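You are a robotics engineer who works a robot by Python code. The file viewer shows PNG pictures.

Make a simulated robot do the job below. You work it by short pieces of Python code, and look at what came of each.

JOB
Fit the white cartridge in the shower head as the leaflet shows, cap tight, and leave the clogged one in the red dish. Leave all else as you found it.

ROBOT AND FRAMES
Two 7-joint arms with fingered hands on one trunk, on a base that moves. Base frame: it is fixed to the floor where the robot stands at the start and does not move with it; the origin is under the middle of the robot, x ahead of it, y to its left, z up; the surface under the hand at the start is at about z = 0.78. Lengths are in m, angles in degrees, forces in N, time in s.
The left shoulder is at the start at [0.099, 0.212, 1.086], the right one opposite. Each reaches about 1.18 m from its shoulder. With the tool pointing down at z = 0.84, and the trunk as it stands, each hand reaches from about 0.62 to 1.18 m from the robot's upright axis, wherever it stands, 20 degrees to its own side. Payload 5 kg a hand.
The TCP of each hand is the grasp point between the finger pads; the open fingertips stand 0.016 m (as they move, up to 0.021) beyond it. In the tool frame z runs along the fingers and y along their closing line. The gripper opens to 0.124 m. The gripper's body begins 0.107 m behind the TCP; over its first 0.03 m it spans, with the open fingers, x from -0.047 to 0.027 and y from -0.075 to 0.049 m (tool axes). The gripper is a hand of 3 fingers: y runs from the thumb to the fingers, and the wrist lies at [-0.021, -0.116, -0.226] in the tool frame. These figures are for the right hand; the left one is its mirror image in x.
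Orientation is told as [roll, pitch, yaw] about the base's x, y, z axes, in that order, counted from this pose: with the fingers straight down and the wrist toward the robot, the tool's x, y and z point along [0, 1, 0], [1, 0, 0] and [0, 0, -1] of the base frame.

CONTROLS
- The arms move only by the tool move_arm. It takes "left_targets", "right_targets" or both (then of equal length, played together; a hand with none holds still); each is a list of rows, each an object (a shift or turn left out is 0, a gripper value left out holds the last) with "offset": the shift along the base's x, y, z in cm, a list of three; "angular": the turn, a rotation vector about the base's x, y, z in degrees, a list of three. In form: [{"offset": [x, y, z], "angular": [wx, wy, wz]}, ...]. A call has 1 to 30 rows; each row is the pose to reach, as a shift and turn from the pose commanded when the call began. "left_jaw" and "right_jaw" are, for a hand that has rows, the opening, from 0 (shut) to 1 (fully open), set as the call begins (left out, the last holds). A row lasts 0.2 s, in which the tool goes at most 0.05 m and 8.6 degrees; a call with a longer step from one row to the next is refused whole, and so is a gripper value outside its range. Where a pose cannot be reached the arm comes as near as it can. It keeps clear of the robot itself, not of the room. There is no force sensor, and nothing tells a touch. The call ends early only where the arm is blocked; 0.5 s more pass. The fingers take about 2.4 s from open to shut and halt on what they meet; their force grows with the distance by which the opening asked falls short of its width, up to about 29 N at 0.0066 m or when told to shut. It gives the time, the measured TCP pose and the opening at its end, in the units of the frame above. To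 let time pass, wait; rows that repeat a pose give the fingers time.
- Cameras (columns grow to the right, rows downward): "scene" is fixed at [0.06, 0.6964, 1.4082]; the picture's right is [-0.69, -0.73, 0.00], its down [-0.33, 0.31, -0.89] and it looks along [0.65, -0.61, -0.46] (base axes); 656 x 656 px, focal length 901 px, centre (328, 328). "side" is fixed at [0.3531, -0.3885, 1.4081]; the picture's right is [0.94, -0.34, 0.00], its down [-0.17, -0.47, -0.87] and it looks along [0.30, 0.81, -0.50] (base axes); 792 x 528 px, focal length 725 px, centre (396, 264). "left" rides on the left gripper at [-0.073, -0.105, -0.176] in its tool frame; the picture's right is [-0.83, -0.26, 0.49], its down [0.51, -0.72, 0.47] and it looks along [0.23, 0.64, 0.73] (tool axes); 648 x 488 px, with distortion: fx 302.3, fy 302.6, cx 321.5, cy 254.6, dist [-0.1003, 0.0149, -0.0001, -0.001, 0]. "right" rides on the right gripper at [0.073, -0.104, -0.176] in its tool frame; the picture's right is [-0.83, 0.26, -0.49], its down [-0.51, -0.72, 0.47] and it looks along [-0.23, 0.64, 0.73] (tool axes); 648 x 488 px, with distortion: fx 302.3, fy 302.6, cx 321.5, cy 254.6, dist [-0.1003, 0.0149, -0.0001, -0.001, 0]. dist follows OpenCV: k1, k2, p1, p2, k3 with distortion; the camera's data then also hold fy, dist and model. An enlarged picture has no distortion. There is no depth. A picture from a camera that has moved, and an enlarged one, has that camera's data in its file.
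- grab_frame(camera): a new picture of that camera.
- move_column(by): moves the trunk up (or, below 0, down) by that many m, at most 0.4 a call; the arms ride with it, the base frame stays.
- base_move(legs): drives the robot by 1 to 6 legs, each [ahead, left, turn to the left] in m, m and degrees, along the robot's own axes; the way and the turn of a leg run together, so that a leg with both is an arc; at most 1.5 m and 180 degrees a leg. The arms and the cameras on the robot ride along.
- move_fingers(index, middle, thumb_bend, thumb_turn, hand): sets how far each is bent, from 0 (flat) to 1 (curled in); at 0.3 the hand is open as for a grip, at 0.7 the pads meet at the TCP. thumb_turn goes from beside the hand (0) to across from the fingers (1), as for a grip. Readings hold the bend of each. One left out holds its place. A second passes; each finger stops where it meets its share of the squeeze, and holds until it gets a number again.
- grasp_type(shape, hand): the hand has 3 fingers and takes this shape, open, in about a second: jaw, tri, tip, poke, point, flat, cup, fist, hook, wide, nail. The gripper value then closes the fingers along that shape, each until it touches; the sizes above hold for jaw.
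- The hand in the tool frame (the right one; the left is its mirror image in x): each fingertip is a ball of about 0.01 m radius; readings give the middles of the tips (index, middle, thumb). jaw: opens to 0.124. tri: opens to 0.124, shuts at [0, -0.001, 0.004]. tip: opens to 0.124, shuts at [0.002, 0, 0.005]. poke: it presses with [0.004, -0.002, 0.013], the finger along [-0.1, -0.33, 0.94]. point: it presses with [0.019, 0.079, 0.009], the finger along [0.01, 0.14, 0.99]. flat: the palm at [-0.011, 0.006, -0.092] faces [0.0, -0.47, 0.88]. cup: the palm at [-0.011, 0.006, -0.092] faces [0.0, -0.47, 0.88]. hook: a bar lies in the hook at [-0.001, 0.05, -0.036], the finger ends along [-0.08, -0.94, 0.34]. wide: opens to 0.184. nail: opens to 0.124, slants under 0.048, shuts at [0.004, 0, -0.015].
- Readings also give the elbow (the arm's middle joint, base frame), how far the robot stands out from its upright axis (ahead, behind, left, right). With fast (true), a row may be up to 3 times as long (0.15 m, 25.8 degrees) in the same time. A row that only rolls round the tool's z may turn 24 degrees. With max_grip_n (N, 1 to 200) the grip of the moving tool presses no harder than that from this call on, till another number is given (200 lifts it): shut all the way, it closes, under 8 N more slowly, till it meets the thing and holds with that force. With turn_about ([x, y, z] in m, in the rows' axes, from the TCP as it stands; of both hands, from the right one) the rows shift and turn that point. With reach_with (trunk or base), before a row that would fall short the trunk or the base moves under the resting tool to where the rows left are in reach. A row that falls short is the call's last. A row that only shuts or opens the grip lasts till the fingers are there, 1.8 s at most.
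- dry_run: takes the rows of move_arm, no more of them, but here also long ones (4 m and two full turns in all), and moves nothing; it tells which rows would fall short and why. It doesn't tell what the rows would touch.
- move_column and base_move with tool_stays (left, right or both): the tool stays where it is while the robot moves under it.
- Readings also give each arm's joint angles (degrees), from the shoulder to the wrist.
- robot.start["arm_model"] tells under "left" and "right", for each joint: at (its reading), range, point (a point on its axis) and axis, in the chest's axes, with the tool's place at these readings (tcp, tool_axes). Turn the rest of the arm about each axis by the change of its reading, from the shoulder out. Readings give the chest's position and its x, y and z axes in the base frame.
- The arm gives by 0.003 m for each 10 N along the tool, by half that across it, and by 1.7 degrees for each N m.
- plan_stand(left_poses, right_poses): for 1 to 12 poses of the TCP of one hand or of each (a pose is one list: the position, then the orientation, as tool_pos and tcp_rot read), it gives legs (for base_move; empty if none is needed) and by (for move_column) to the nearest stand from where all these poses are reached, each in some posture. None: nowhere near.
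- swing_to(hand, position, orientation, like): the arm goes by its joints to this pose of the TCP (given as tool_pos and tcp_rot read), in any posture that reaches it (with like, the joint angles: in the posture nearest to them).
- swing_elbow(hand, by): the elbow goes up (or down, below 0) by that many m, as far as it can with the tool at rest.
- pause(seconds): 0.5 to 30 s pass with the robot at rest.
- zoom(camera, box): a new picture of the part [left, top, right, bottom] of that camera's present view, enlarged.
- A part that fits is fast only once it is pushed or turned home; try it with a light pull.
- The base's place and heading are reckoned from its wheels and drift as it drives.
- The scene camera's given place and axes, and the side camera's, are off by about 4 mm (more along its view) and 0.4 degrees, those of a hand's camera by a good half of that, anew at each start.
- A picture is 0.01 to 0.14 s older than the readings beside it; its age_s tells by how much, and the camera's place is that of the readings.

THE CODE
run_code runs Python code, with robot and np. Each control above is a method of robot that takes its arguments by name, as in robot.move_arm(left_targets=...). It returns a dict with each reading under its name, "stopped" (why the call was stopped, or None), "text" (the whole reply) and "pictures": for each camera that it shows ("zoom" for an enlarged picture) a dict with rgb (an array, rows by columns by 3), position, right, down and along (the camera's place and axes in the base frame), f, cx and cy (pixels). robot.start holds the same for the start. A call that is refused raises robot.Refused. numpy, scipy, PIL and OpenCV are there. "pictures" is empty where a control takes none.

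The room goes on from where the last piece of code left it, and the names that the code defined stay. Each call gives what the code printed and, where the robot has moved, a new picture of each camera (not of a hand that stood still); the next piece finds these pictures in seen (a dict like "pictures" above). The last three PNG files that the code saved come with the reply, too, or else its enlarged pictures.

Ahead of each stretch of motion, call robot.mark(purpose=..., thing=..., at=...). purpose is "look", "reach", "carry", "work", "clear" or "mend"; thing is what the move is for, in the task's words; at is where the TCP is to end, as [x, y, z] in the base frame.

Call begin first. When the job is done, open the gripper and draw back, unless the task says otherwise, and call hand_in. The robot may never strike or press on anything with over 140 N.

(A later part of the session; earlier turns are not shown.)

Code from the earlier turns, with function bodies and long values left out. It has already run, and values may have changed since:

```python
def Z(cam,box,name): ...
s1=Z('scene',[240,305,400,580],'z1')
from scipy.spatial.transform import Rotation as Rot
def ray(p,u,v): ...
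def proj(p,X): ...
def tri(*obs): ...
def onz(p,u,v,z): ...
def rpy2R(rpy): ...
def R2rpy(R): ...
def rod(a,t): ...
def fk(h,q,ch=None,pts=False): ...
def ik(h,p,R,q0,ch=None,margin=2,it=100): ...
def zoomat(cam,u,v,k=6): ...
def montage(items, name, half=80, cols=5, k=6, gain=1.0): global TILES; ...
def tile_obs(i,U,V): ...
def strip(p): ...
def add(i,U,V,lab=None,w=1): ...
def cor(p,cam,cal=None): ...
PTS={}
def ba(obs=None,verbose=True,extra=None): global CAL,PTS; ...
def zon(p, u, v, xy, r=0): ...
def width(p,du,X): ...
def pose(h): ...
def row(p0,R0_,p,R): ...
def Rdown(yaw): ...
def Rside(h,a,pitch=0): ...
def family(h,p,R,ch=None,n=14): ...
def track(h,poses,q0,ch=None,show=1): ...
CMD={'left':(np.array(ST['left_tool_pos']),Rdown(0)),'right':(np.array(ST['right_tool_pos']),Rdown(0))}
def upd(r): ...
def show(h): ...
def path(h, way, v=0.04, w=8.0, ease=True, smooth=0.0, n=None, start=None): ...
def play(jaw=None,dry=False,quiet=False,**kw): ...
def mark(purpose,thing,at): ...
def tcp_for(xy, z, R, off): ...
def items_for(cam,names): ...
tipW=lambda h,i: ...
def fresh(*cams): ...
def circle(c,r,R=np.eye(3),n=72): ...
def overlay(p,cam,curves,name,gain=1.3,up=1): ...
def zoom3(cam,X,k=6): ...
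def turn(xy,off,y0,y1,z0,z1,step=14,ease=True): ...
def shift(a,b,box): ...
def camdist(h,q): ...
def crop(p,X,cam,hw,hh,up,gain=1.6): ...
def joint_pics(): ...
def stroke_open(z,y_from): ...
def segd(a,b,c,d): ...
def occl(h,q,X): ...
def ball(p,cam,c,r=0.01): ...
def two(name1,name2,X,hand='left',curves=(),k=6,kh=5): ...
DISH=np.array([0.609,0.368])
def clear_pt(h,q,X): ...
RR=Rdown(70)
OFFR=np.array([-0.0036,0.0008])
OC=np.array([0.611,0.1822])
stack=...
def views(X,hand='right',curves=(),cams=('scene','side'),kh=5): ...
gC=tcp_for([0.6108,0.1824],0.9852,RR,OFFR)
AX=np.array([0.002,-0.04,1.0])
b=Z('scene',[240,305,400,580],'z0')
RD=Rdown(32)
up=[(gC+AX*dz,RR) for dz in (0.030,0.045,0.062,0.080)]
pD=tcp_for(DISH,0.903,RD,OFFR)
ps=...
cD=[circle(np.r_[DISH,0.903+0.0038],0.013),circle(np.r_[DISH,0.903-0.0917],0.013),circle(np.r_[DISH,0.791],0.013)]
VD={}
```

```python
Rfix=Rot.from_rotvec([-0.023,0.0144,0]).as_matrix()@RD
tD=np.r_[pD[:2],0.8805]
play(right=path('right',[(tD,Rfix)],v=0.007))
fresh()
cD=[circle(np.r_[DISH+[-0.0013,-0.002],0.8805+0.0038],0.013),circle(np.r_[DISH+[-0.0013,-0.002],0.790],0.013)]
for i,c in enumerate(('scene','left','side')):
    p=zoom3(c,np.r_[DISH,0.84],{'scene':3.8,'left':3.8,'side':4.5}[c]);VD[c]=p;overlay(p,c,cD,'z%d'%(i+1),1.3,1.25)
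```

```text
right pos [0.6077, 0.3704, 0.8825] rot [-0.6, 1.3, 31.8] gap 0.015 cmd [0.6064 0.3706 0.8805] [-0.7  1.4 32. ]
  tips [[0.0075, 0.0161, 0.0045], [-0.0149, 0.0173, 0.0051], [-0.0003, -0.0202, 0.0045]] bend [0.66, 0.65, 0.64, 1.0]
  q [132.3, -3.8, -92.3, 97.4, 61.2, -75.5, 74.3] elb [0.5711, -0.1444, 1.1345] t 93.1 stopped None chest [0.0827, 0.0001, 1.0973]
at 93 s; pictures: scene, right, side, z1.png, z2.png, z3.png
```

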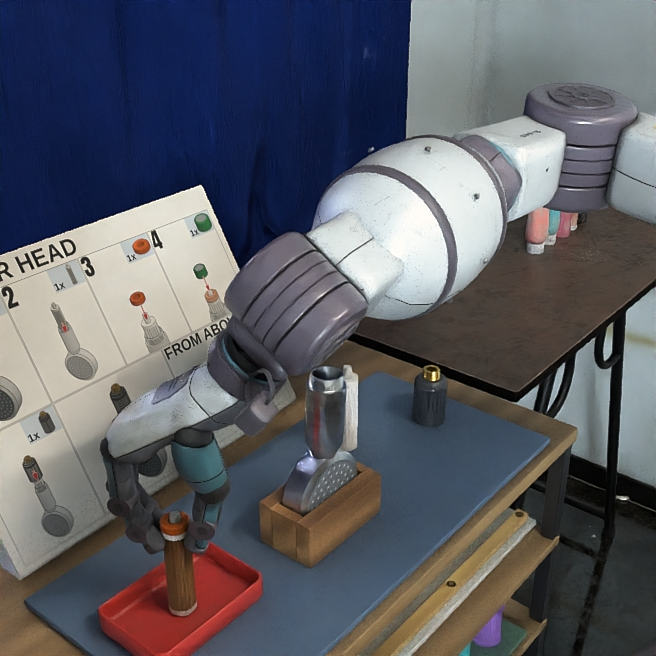

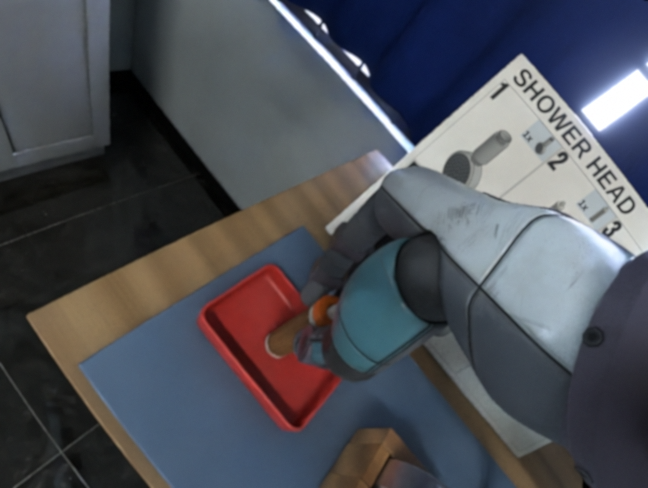

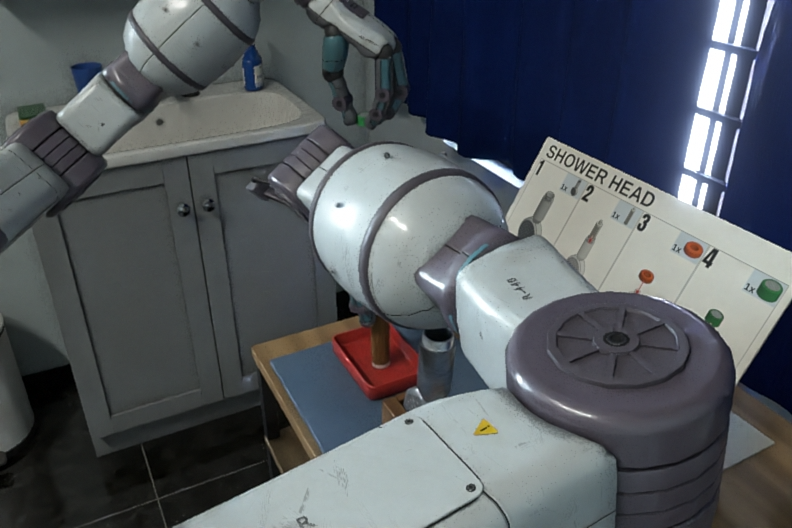

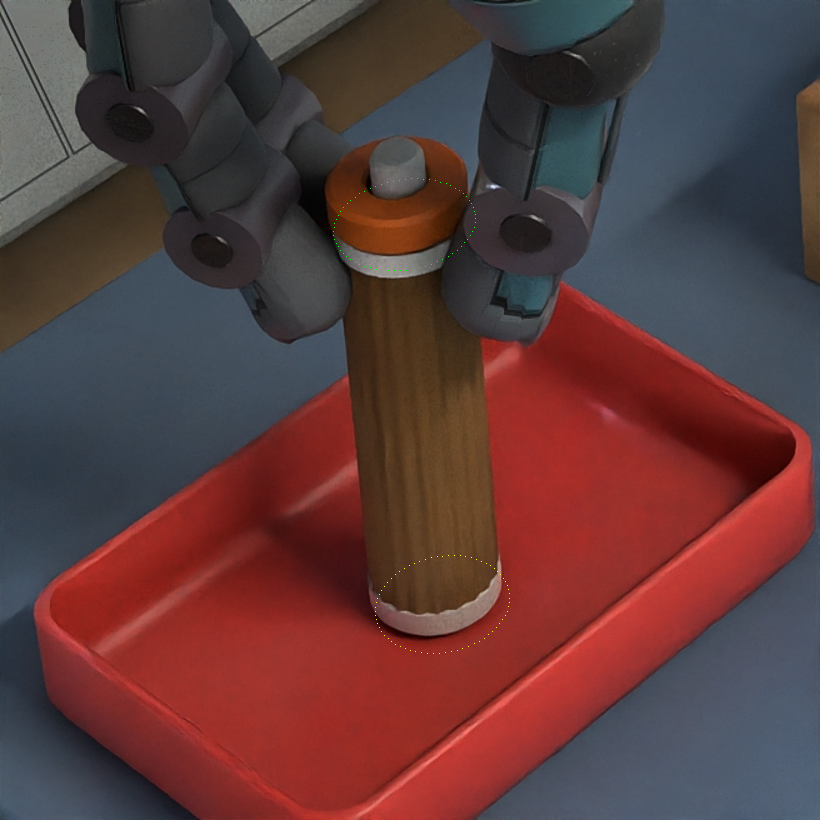

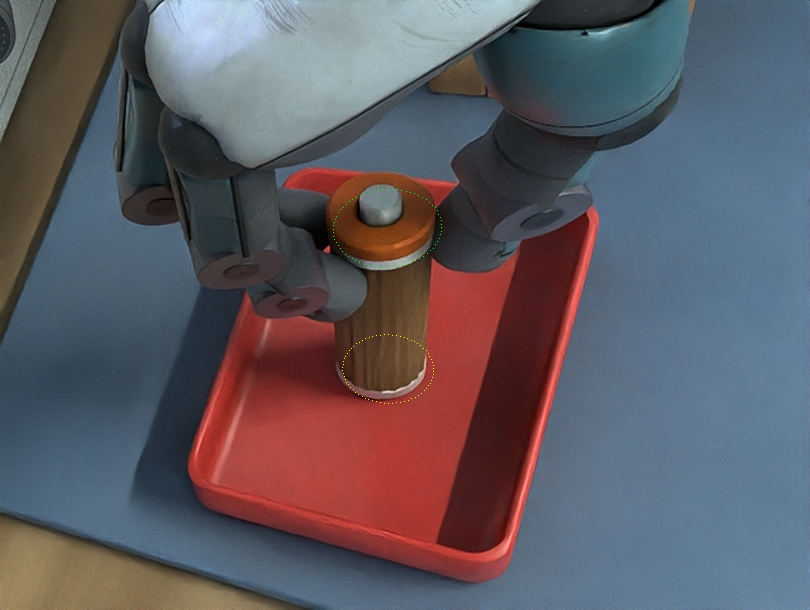

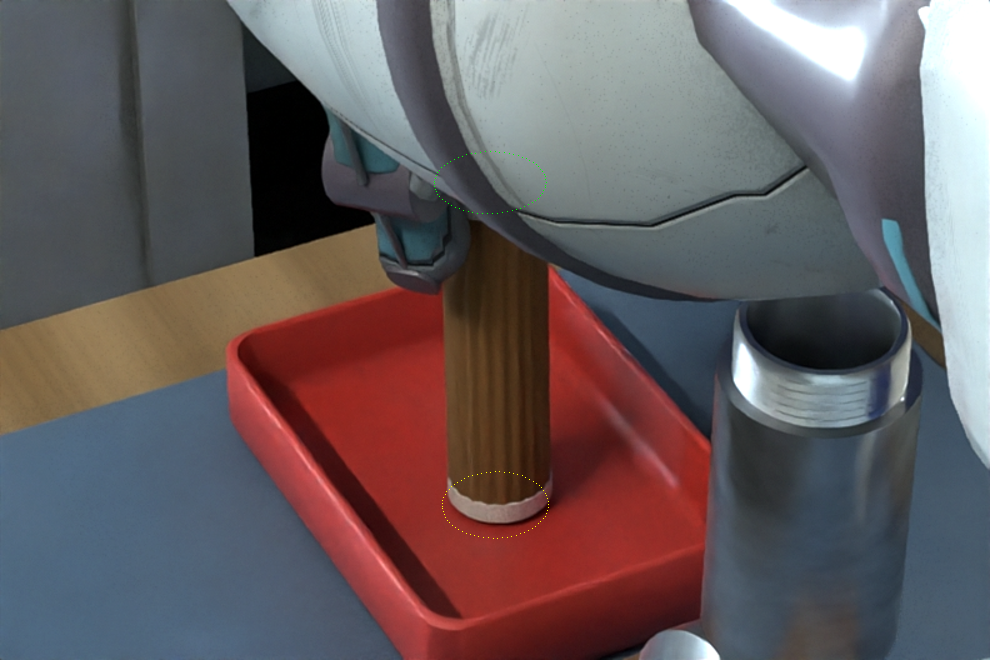

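```python
mark('clear','clogged cartridge',tD+[0,0,0.05])
play(right=[(tD+[0,0,0.001],Rfix)]*3,jaw=0.40,quiet=True)
N=PTS['nip']
preN=tcp_for(N,0.928,RR,OFFR)
up=[(tD+[0,0,dz],Rfix) for dz in (0.008,0.024)]
ps=up+path('right',[(tD+[0,0,0.06],RD),(np.array([0.635,0.29,1.015]),Rdown(45)),(np.array([0.675,0.14,1.025]),Rdown(62)),(preN+[0,0.005,0.04],RR),(preN,RR)],start=up[-1],smooth=0.5,v=0.04)
for p,R in ps: print(np.round(p,3),np.round(R2rpy(R)[2]))
mark('reach','white cartridge',tcp_for(N,0.879,RR,OFFR))
play(right=ps)
fresh()
cN=[circle(N,0.0045),circle(N-[0,0,0.0140],0.013),circle(np.r_[N[:2],0.7885],0.013)]
p=zoom3('right',N-[0,0,.02],5);overlay(p,'right',cN,'z1',1.2,1.2)
cD=[circle(np.r_[DISH,0.9025],0.0045),circle(np.r_[DISH,0.896],0.013),circle(np.r_[DISH,0.8885],0.013)]
d1=zoom3('scene',np.r_[DISH,0.89]);overlay(d1,'scene',cD,'z2',1.3)
d2=zoom3('left',np.r_[DISH,0.89]);overlay(d2,'left',cD,'z3',1.1)
d3=zoom3('side',np.r_[DISH,0.89])
```

```text
[0.606 0.371 0.888] 32.0
[0.606 0.371 0.904] 32.0
[0.606 0.371 0.912] 32.0
[0.607 0.369 0.932] 32.0
[0.613 0.351 0.958] 35.0
[0.623 0.324 0.984] 40.0
[0.633 0.296 1.008] 44.0
[0.643 0.262 1.017] 48.0
[0.652 0.225 1.019] 52.0
[0.662 0.188 1.022] 57.0
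[0.672 0.151 1.023] 61.0
[0.68  0.12  1.007] 65.0
[0.687 0.092 0.982] 68.0
[0.69  0.076 0.955] 70.0
[0.69  0.073 0.935] 70.0
[0.69  0.072 0.928] 70.0
right pos [0.6914, 0.0715, 0.9258] rot [0.1, 0.1, 69.8] gap 0.0461 cmd [0.6903 0.0722 0.928 ] [ 0.  0. 70.]
  tips [[0.0094, 0.0339, 0.0056], [-0.0147, 0.0355, 0.0052], [-0.001, -0.0359, 0.0043]] bend [0.54, 0.54, 0.55, 1.0]
  q [123.4, 34.1, -78.6, 107.9, 88.4, -63.2, 4.2] elb [0.5134, -0.4536, 1.0736] t 97.8 stopped None chest [0.0822, -0.0017, 1.0986]
at 98 s; pictures: scene, right, side, z1.png, z2.png, z3.png
```

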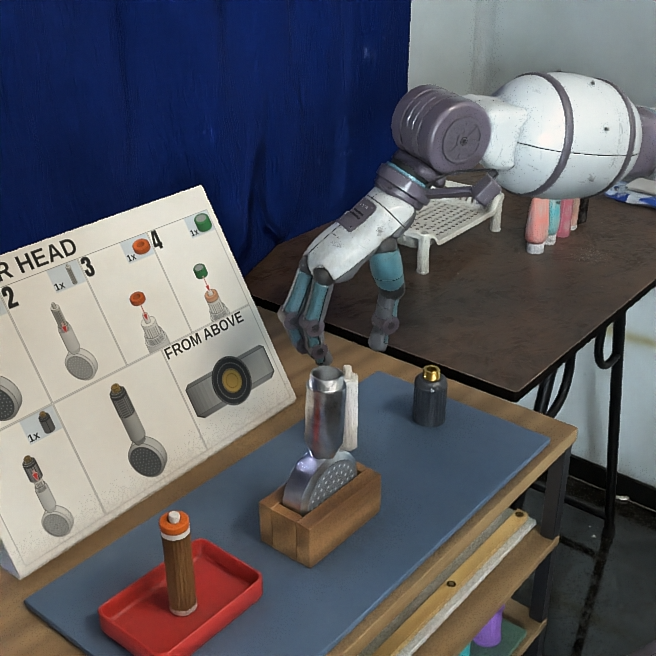

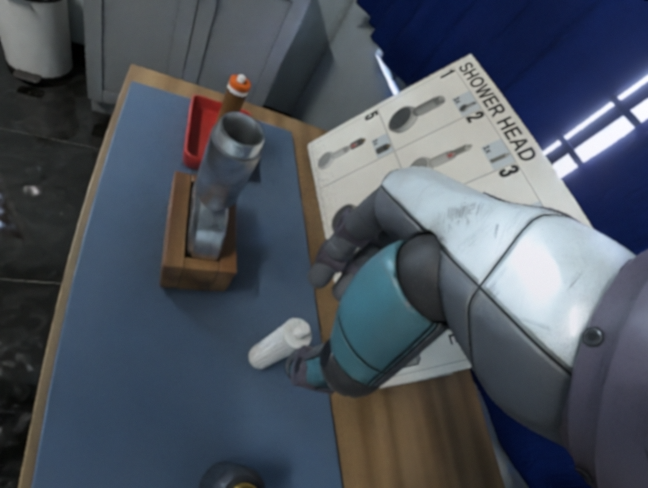

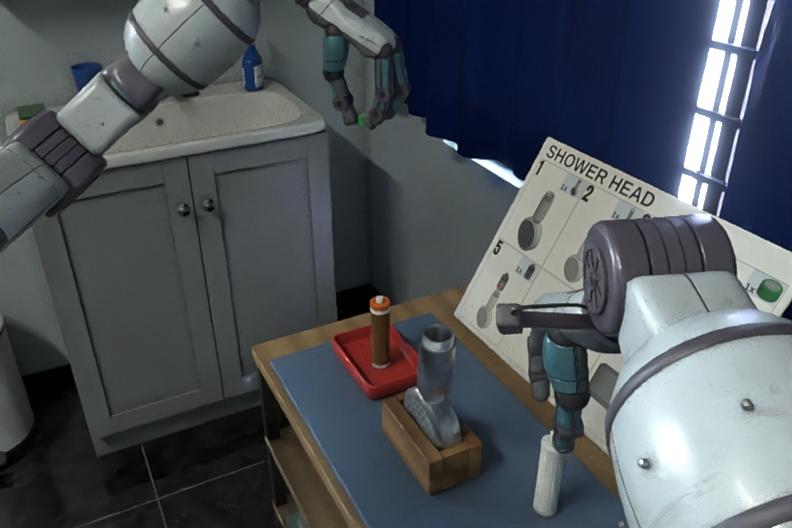

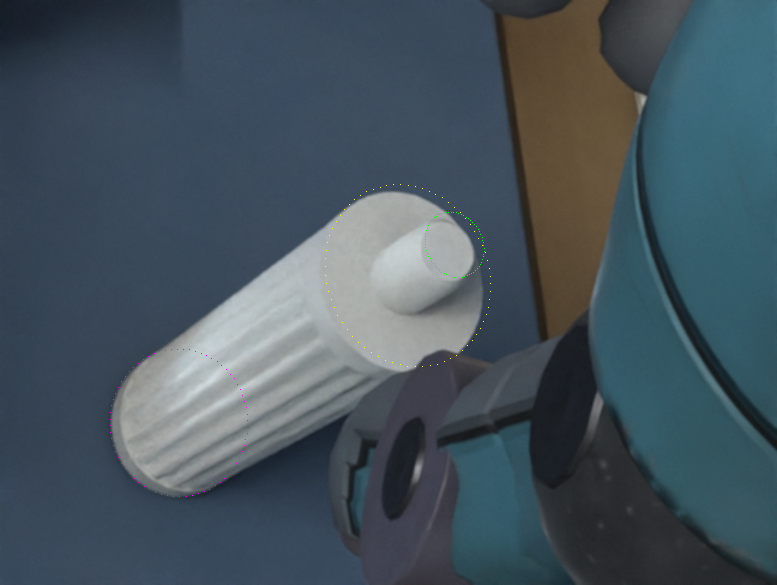

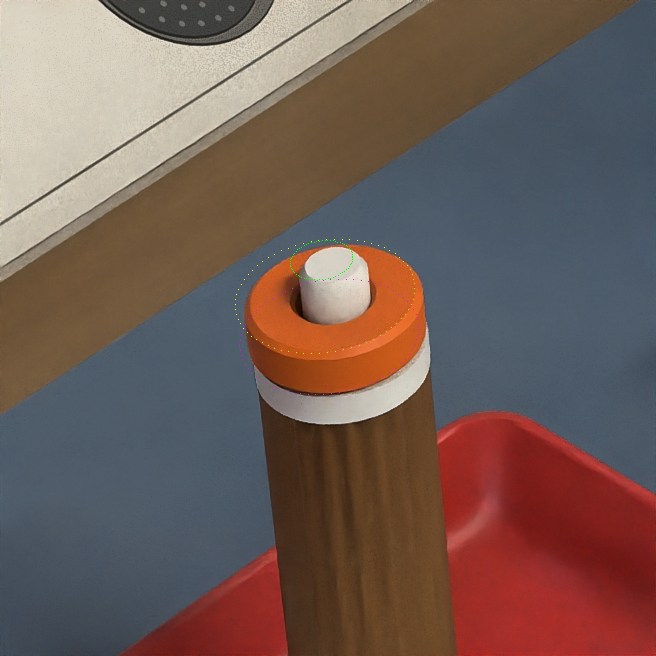

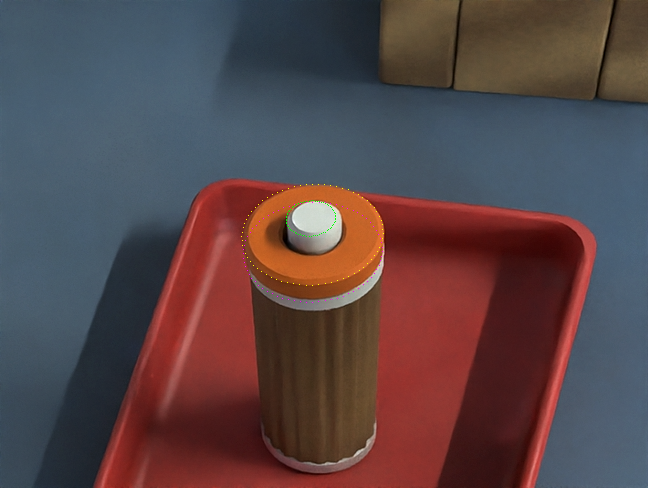

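```python
gN=tcp_for(N,0.8795,RR,OFFR)
play(right=path('right',[(gN,RR)],v=0.015),jaw=0.35,quiet=True)
play(right=[(gN,RR)],jaw=0.0,max_grip_n=7)
fresh()
nk=[circle([0.6109,0.1828,0.9667],0.0163)]
n1=zoom3('scene',[0.611,0.183,0.95]);overlay(n1,'scene',nk,'z1',1.3,1.2)
n2=zoom3('side',[0.611,0.183,0.95]);overlay(n2,'side',nk,'z2',1.3,1.2)
d3=zoom3('side',np.r_[DISH,0.89]);overlay(d3,'side',cD,'z3',1.3)
```

```text
right pos [0.6914, 0.073, 0.8782] rot [0.1, 0.1, 69.8] gap 0.0173 cmd [0.6903 0.0722 0.8795] [ 0.  0. 70.]
  tips [[0.0092, 0.0168, 0.0053], [-0.0163, 0.0167, 0.0045], [0.0013, -0.02, 0.0034]] bend [0.65, 0.65, 0.64, 1.0]
  q [120.3, 34.4, -80.7, 108.3, 85.0, -60.3, 4.0] elb [0.5122, -0.454, 1.0515] t 100.9 stopped None chest [0.0822, -0.0016, 1.0982]
at 101 s; pictures: scene, right, side, z1.png, z2.png, z3.png
```

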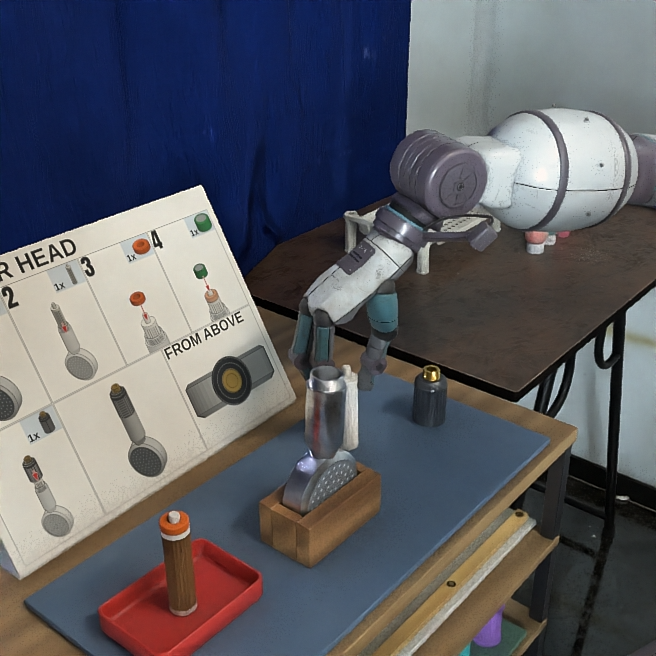

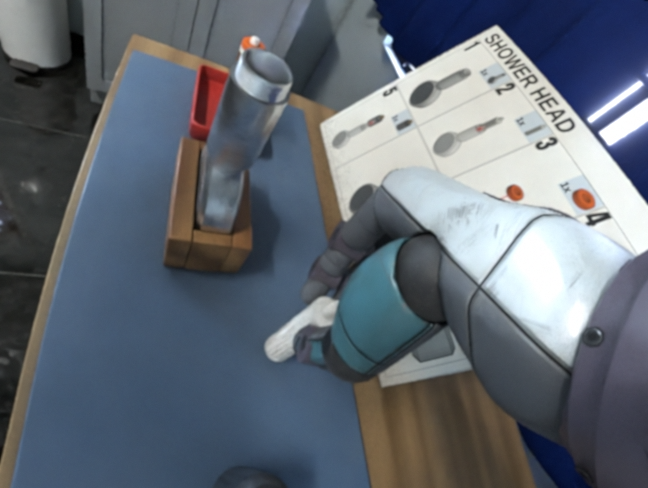

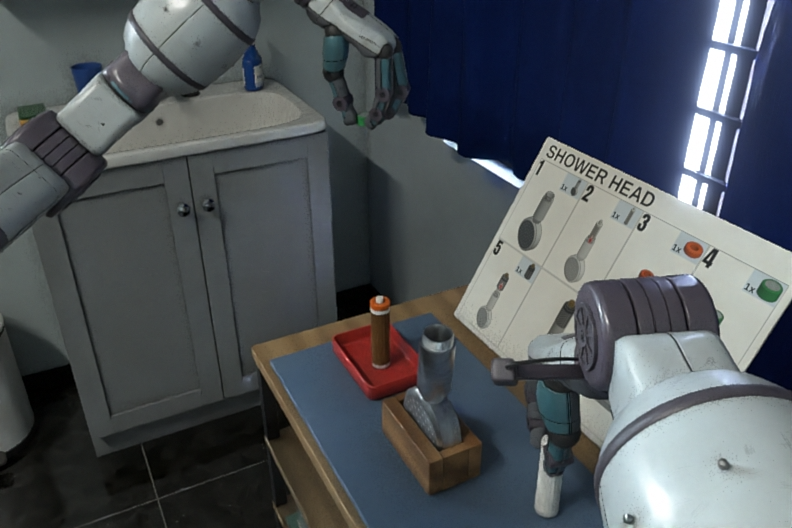

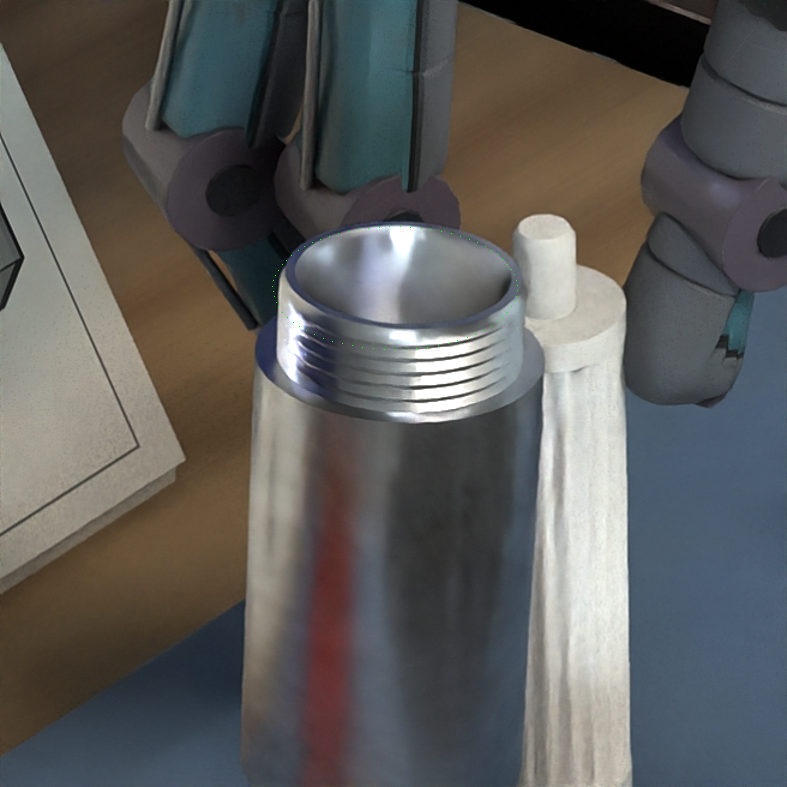

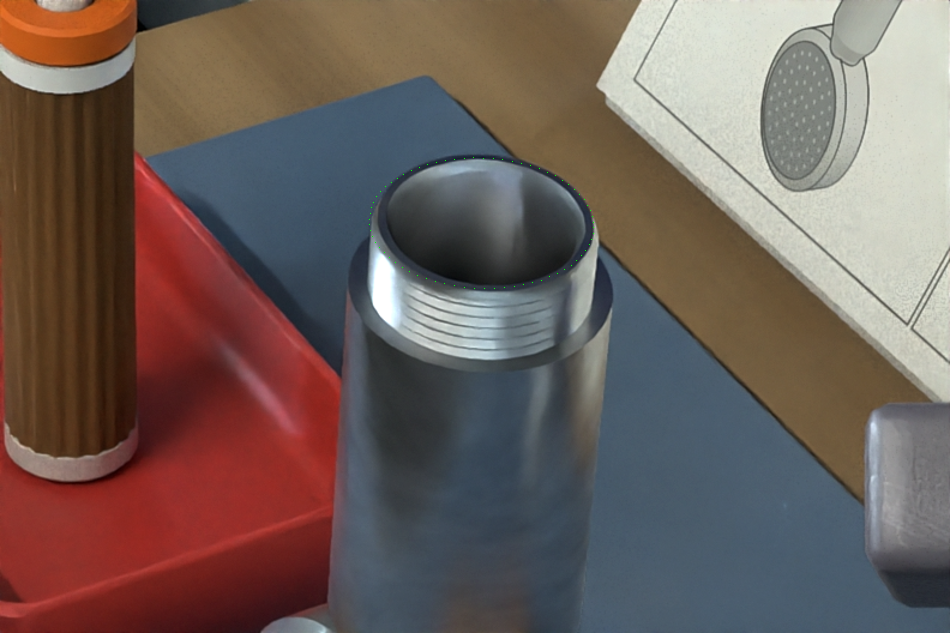

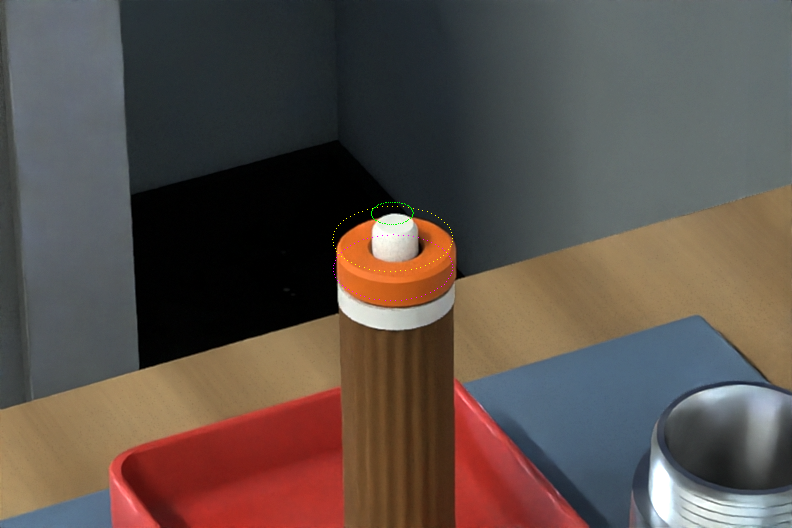

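```python
NK,e=tri((cor(n1,'scene'),402/1.2,276/1.2),(cor(n2,'side'),485/1.2,223/1.2));print('neck',NK,e)
OLD,e=tri((cor(d1,'scene'),331,264),(cor(d3,'side'),395,223));print('old nipple',OLD,e,tri((cor(d1,'scene'),331,264),(cor(d2,'left'),314,216),(cor(d3,'side'),395,223)))
def align(a,b):
    a=np.array(a,float)/np.linalg.norm(a);b=np.array(b,float)/np.linalg.norm(b);v=np.cross(a,b);s=np.linalg.norm(v)
    return Rot.from_rotvec(v/s*np.arctan2(s,a@b)).as_matrix() if s>1e-9 else np.eye(3)
AXH=np.array([0.008,-0.038,1.0]);AXH/=np.linalg.norm(AXH)
RI=align([0,0,1],AXH)@RR
BOT=RR.T@(np.r_[N[:2],0.7885]-gN)   # the cartridge's foot in the tool frame
print(BOT)
pI=NK+AXH*0.009-RI@BOT
up=[(gN+[0,0,dz],RR) for dz in (0.005,0.018)]
ps=up+path('right',[(gN+[-0.003,0.004,0.10],RR),(np.array([0.66,0.112,1.085]),RR),(pI+[0.004,-0.008,0.016],RI),(pI,RI)],start=up[-1],smooth=0.5,v=0.034)
for p,R in ps: print(np.round(p+R@BOT,3))
mark('carry','white cartridge',pI-AXH*0.082)
play(right=ps)
fresh()
def held(h,pt): return CMD[h][0]+CMD[h][1]@np.array(pt)
def heldc(h,pt,r): return circle(held(h,pt),r,CMD[h][1])
cI=[heldc('right',BOT,0.013),heldc('right',BOT-[0,0,0.0955],0.013),circle(NK,0.0146)]
VI={}
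for i,c in enumerate(('scene','side','left')):
    p=zoom3(c,NK+[0,0,0.05],{'scene':4.2,'left':3.8,'side':3.8}[c]);VI[c]=p;overlay(p,c,cI,'z%d'%(i+1),1.15,1.4)
```

```text
neck [0.6109 0.1813 0.9677] [0.0002, 0.0002]
old nipple [0.6091 0.3665 0.9009] [0.0, 0.0] (array([0.609 , 0.3664, 0.9009]), [0.0001, 0.0001, 0.0])
[-0.0036  0.0008  0.091 ]
[0.694 0.072 0.794]
[0.694 0.072 0.806]
[0.694 0.072 0.814]
[0.693 0.073 0.836]
[0.692 0.075 0.869]
[0.688 0.08  0.901]
[0.68  0.09  0.931]
[0.672 0.1   0.961]
[0.663 0.112 0.988]
[0.644 0.136 0.993]
[0.623 0.162 0.993]
[0.613 0.177 0.983]
[0.611 0.181 0.977]
right pos [0.6086, 0.1795, 1.0655] rot [1.3, -1.7, 69.7] gap 0.0165 cmd [0.6081 0.178  1.0676] [ 1.2 -1.9 70. ]
  tips [[0.0092, 0.0168, 0.0053], [-0.0163, 0.0167, 0.0045], [0.0013, -0.02, 0.0034]] bend [0.65, 0.65, 0.64, 1.0]
  q [134.5, 23.2, -74.4, 109.0, 92.2, -68.1, 20.1] elb [0.5482, -0.3685, 1.1643] t 103.8 stopped None chest [0.0832, 0.0001, 1.1001]
at 104 s; pictures: scene, right, side, z1.png, z2.png, z3.png
```

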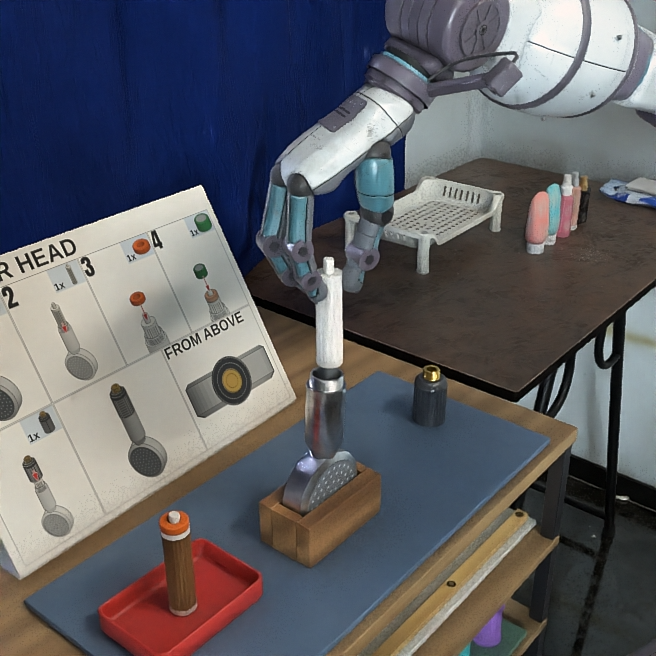

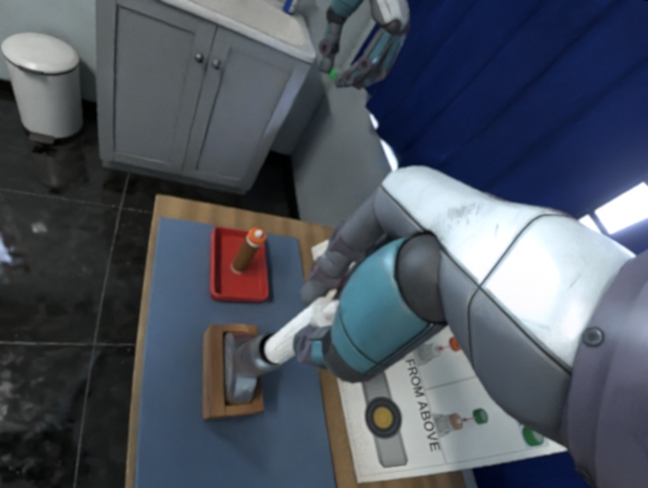

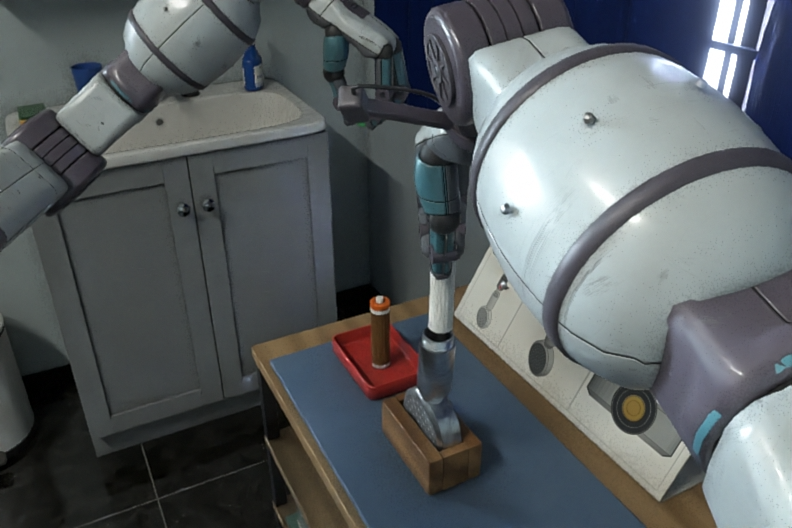

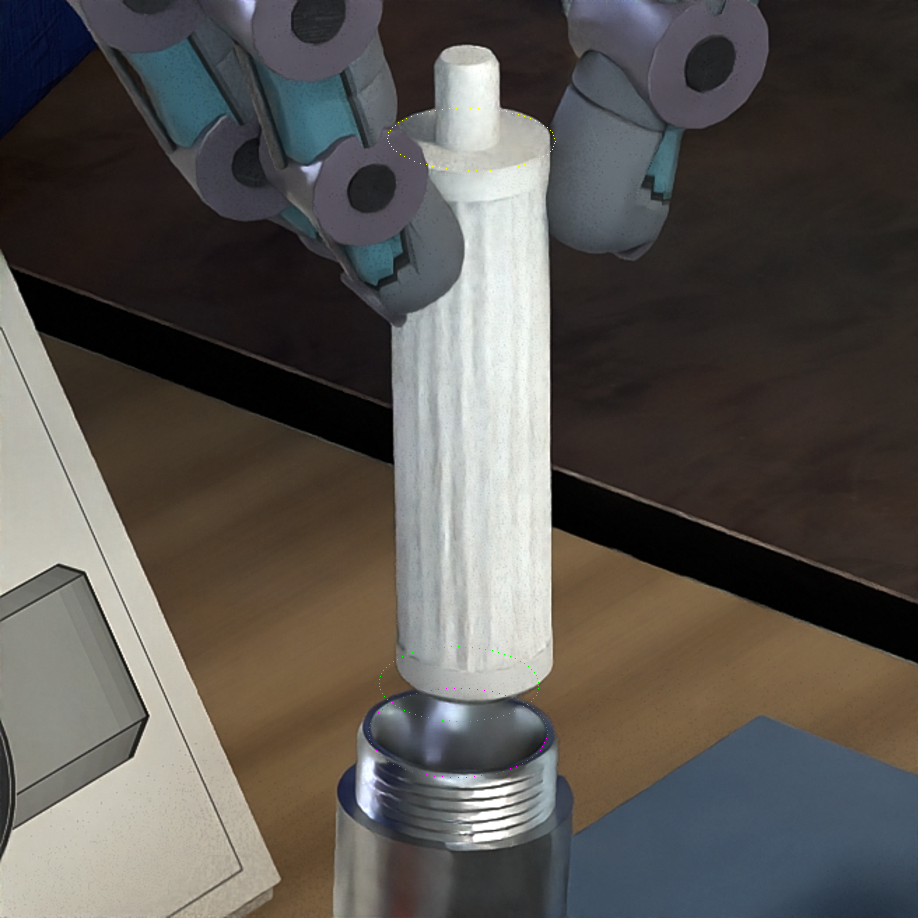

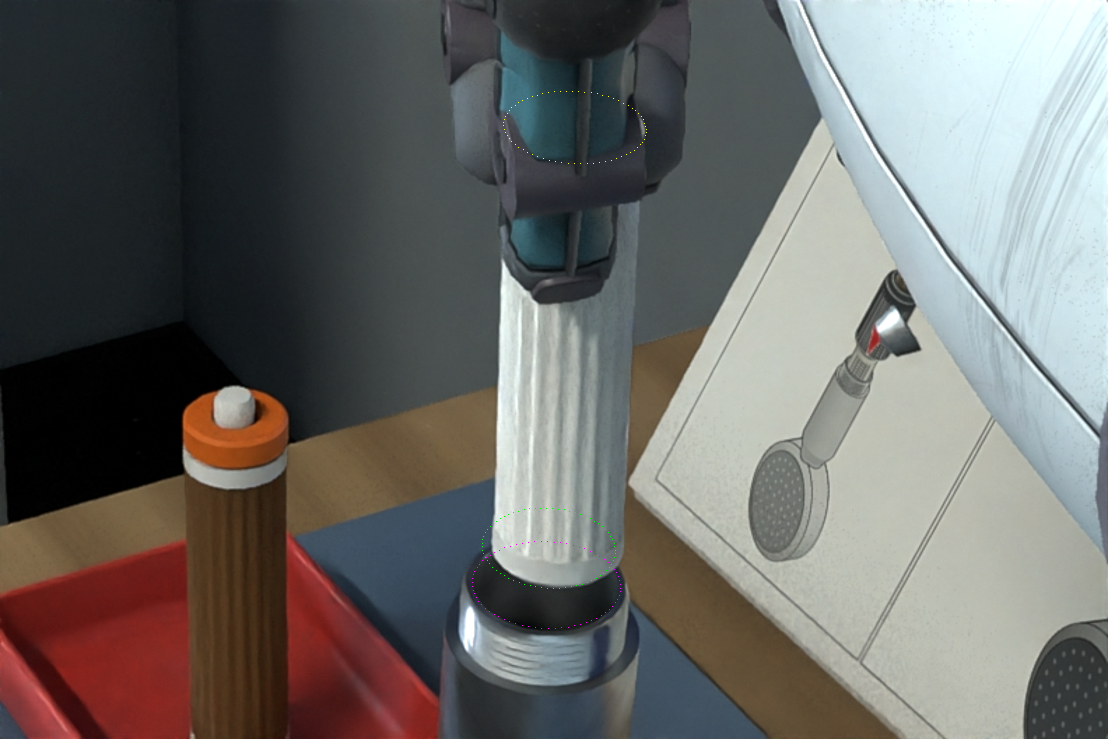

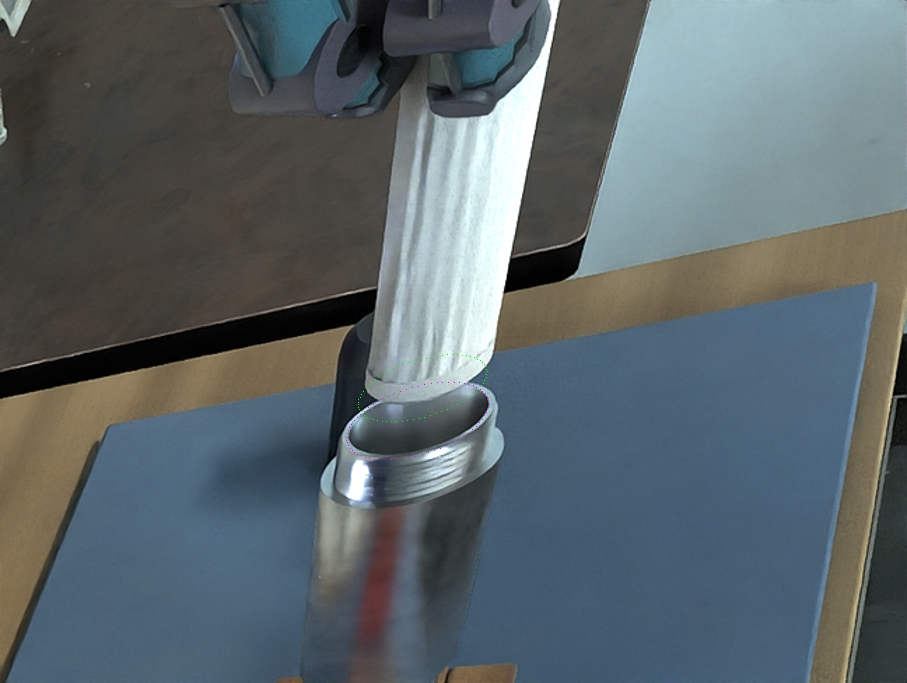

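```python
def px(u,v,up): return ((u+.5)/up-.5,(v+.5)/up-.5)
S_=cor(VI['scene'],'scene');D_=cor(VI['side'],'side')
foot,e=tri((S_,*px(475,662,1.4)),(D_,*px(557.5,549,1.4)));print('foot',foot,e)
# top: scene ray through the nipple's top, side plane through the body's centre line
o,d=ray(S_,*px(467,55,1.4));o2,da=ray(D_,*px(557.5,549,1.4));_,db=ray(D_,*px(569.5,210,1.4));n=np.cross(da,db)
top=o+d*((o2-o)@n)/(d@n);ax=(top-foot)/np.linalg.norm(top-foot);print('top',top,'len',np.linalg.norm(top-foot),'axis',ax,'want',AXH)
cc=[circle(foot,0.013,align([0,0,1],ax)),circle(foot+ax*0.0955,0.013,align([0,0,1],ax)),circle(foot+ax*0.05,0.0125,align([0,0,1],ax)),circle(NK,0.0146,align([0,0,1],AXH))]
overlay(VI['left'],'left',cc,'z1',1.0,1.4);overlay(zoom3('right',foot+ax*0.03,5),'right',cc,'z2',1.0,1.4)
```

```text
foot [0.6112 0.1771 0.9789] [0.0002, 0.0002]
top [0.6117 0.1784 1.0865] len 0.10754825985727222 axis [0.0045 0.0117 0.9999] want [ 0.008  -0.038   0.9992]
at 104 s; pictures: z1.png, z2.png
```

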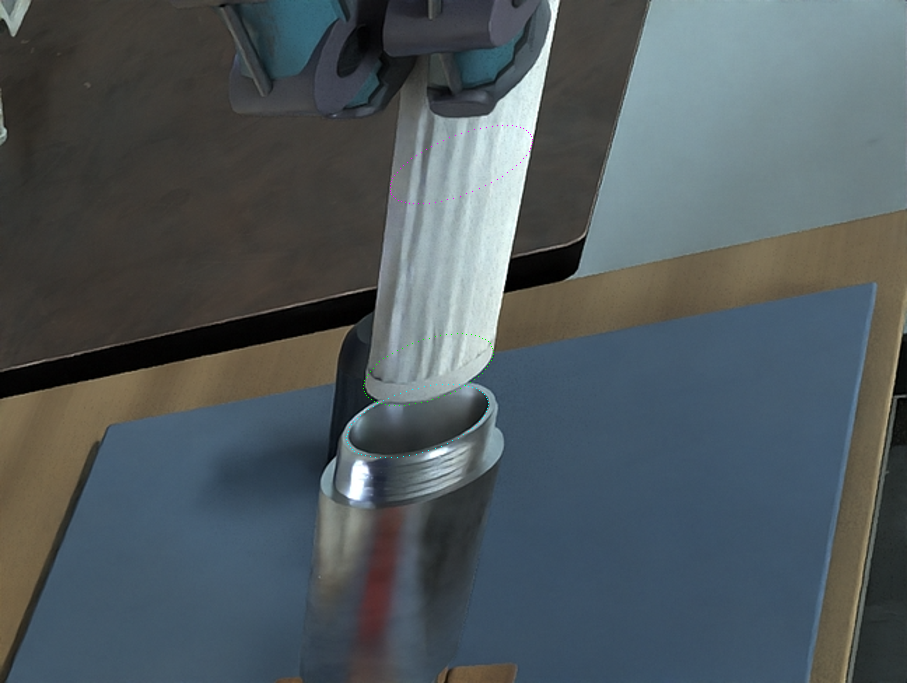

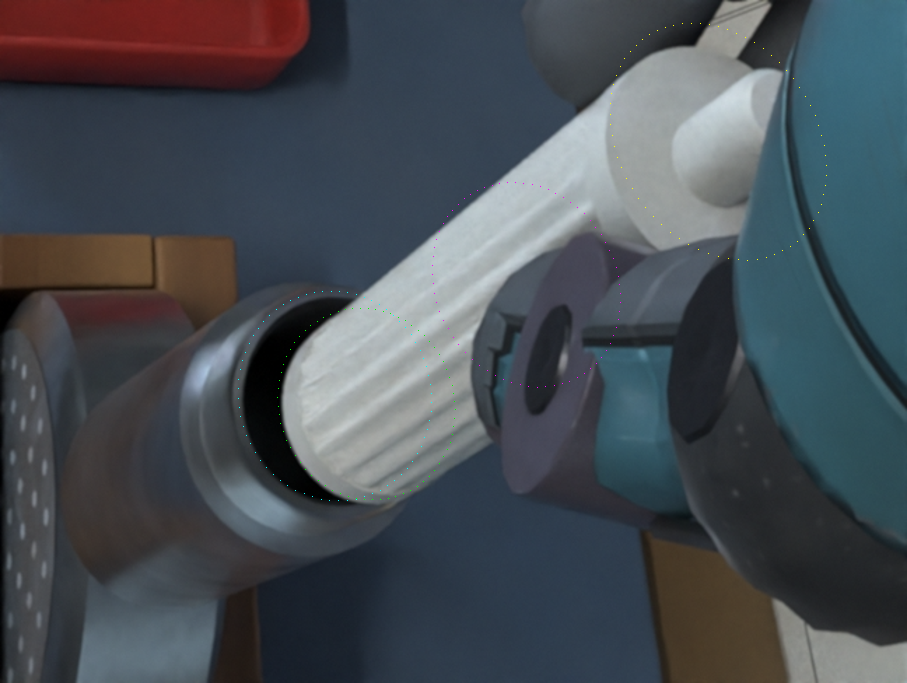

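```python
p,R=CMD['right']
BOT=R.T@(foot-p);AXT=R.T@ax
RI=align(ax,AXH)@R
at=lambda d:(NK-AXH*d-RI@BOT,RI)
ps=path('right',[at(-0.005)],n=3)+[at(d) for d in (-0.002,0.001,0.005,0.010)]
play(right=ps)
fresh()
RH=align([0,0,1],AXH)
cI=[circle(NK-AXH*0.010+AXH*0.094,0.013,RH),circle(NK,0.0146,RH)]
for i,c in enumerate(('scene','side')):
    p=zoom3(c,NK+[0,0,0.04],{'scene':4.5,'left':3.8,'side':4}[c]);VI[c]=p;overlay(p,c,cI,'z%d'%(i+1),1.15,1.2)
```

```text
right pos [0.6091, 0.178, 1.046] rot [2.4, -4.4, 69.6] gap 0.0149 cmd [0.608  0.1782 1.0463] [ 2.3 -4.5 69.9]
  tips [[0.0081, 0.0158, 0.0047], [-0.0163, 0.0167, 0.0045], [-0.0002, -0.0209, 0.0038]] bend [0.66, 0.66, 0.65, 1.0]
  q [131.6, 24.7, -74.2, 110.9, 90.1, -65.0, 20.5] elb [0.5459, -0.3801, 1.1409] t 105.7 stopped None chest [0.0828, 0.0001, 1.1002]
at 106 s; pictures: scene, right, side, z1.png, z2.png
```

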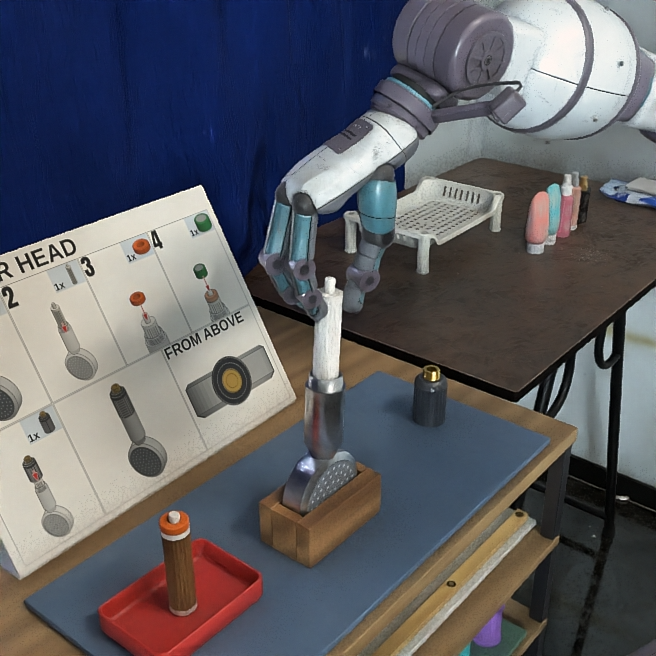

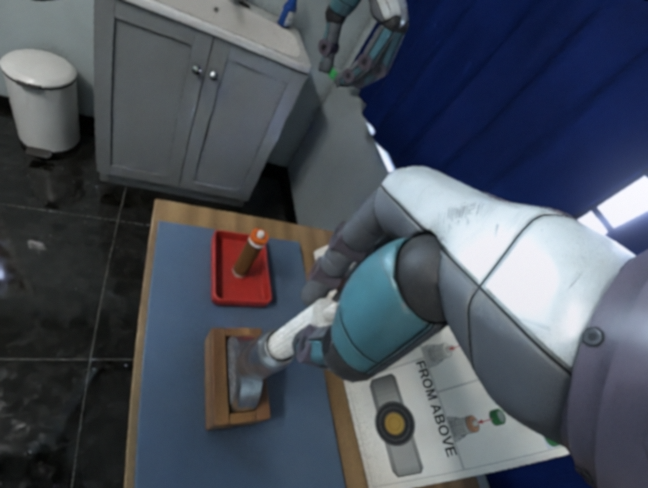

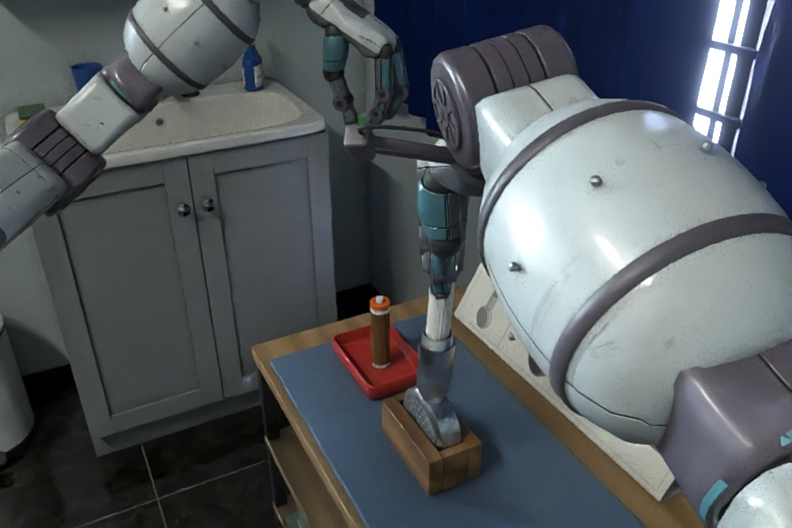

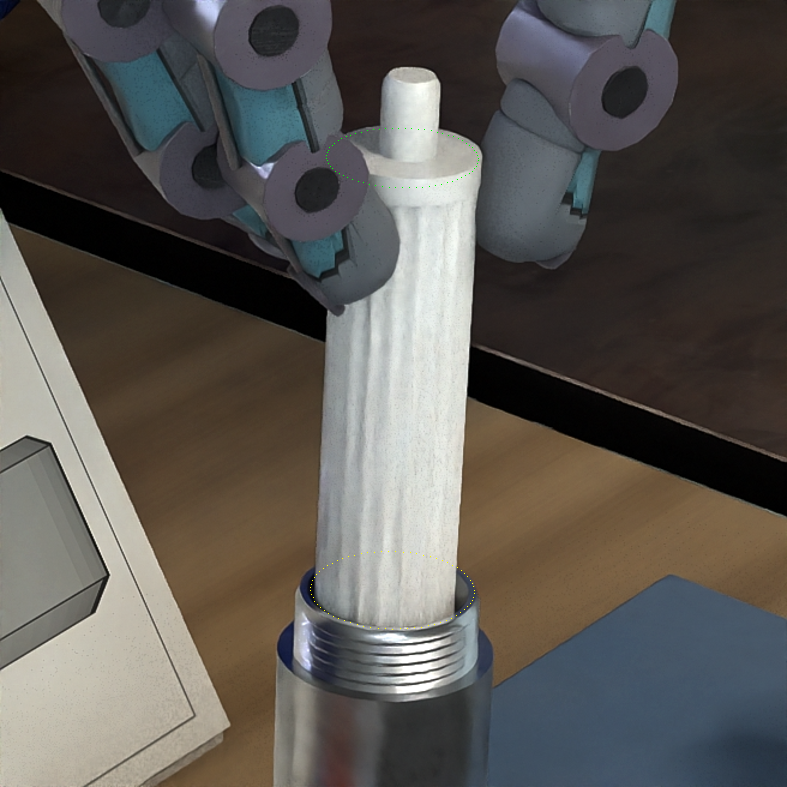

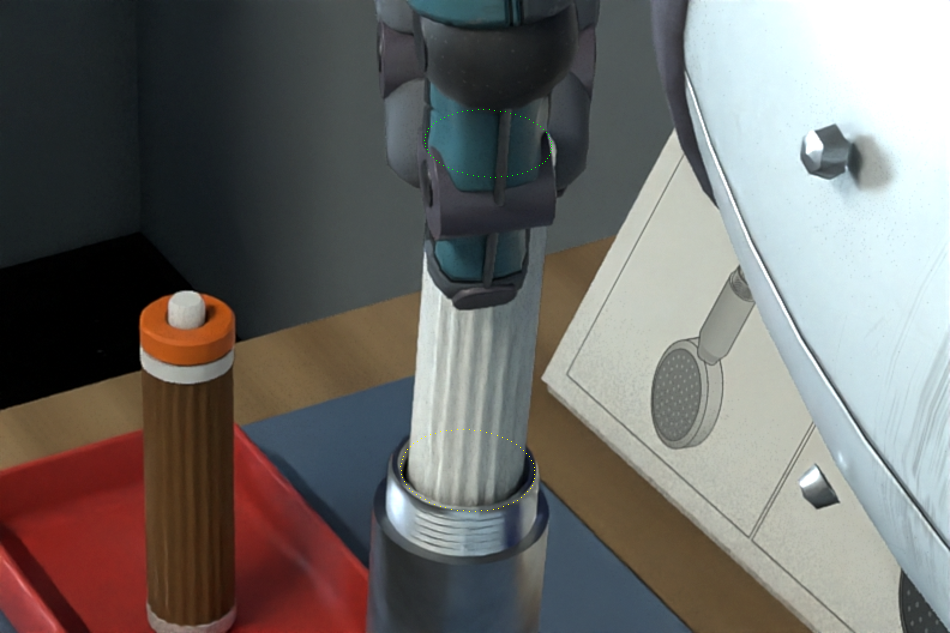

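```python
p0,R0c=CMD['right']
R1=Rot.from_rotvec(np.radians([-1.5,0,0])).as_matrix()@R0c
seat=p0-AXH*0.0655+[0,0.0005,0]
ps=path('right',[(seat+AXH*0.005,R1)],v=0.012)+[(seat+AXH*0.002,R1),(seat,R1)]
mark('work','white cartridge',seat)
play(right=ps)
fresh()
cI=[circle(NK+AXH*0.0213,0.013,RH),circle(NK+AXH*0.035,0.0045,RH),circle(NK,0.0146,RH)]
V=views(NK+[0,0,0.02],curves=cI)
b=Z('scene',[240,305,400,580],'z0');print('head',shift(s1,b,(310,385,400,450)))
V=views(NK+[0,0,0.02],curves=cI)
```

```text
right pos [0.6074, 0.1823, 0.9832] rot [1.7, -3.4, 69.6] gap 0.0177 cmd [0.6075 0.1812 0.9808] [ 1.8 -3.1 69.9]
  tips [[0.0081, 0.0158, 0.0047], [-0.0149, 0.0149, 0.0043], [0.0005, -0.0207, 0.0033]] bend [0.66, 0.66, 0.63, 1.0]
  q [128.8, 24.9, -78.6, 113.0, 84.7, -62.0, 22.0] elb [0.5481, -0.382, 1.1135] t 107.9 stopped None chest [0.0831, 0.0001, 1.0999]
head (array([ 0.91, -1.14], dtype=float32), 0.806)
at 108 s; pictures: scene, right, side, z1.png, z2.png, z3.png
```

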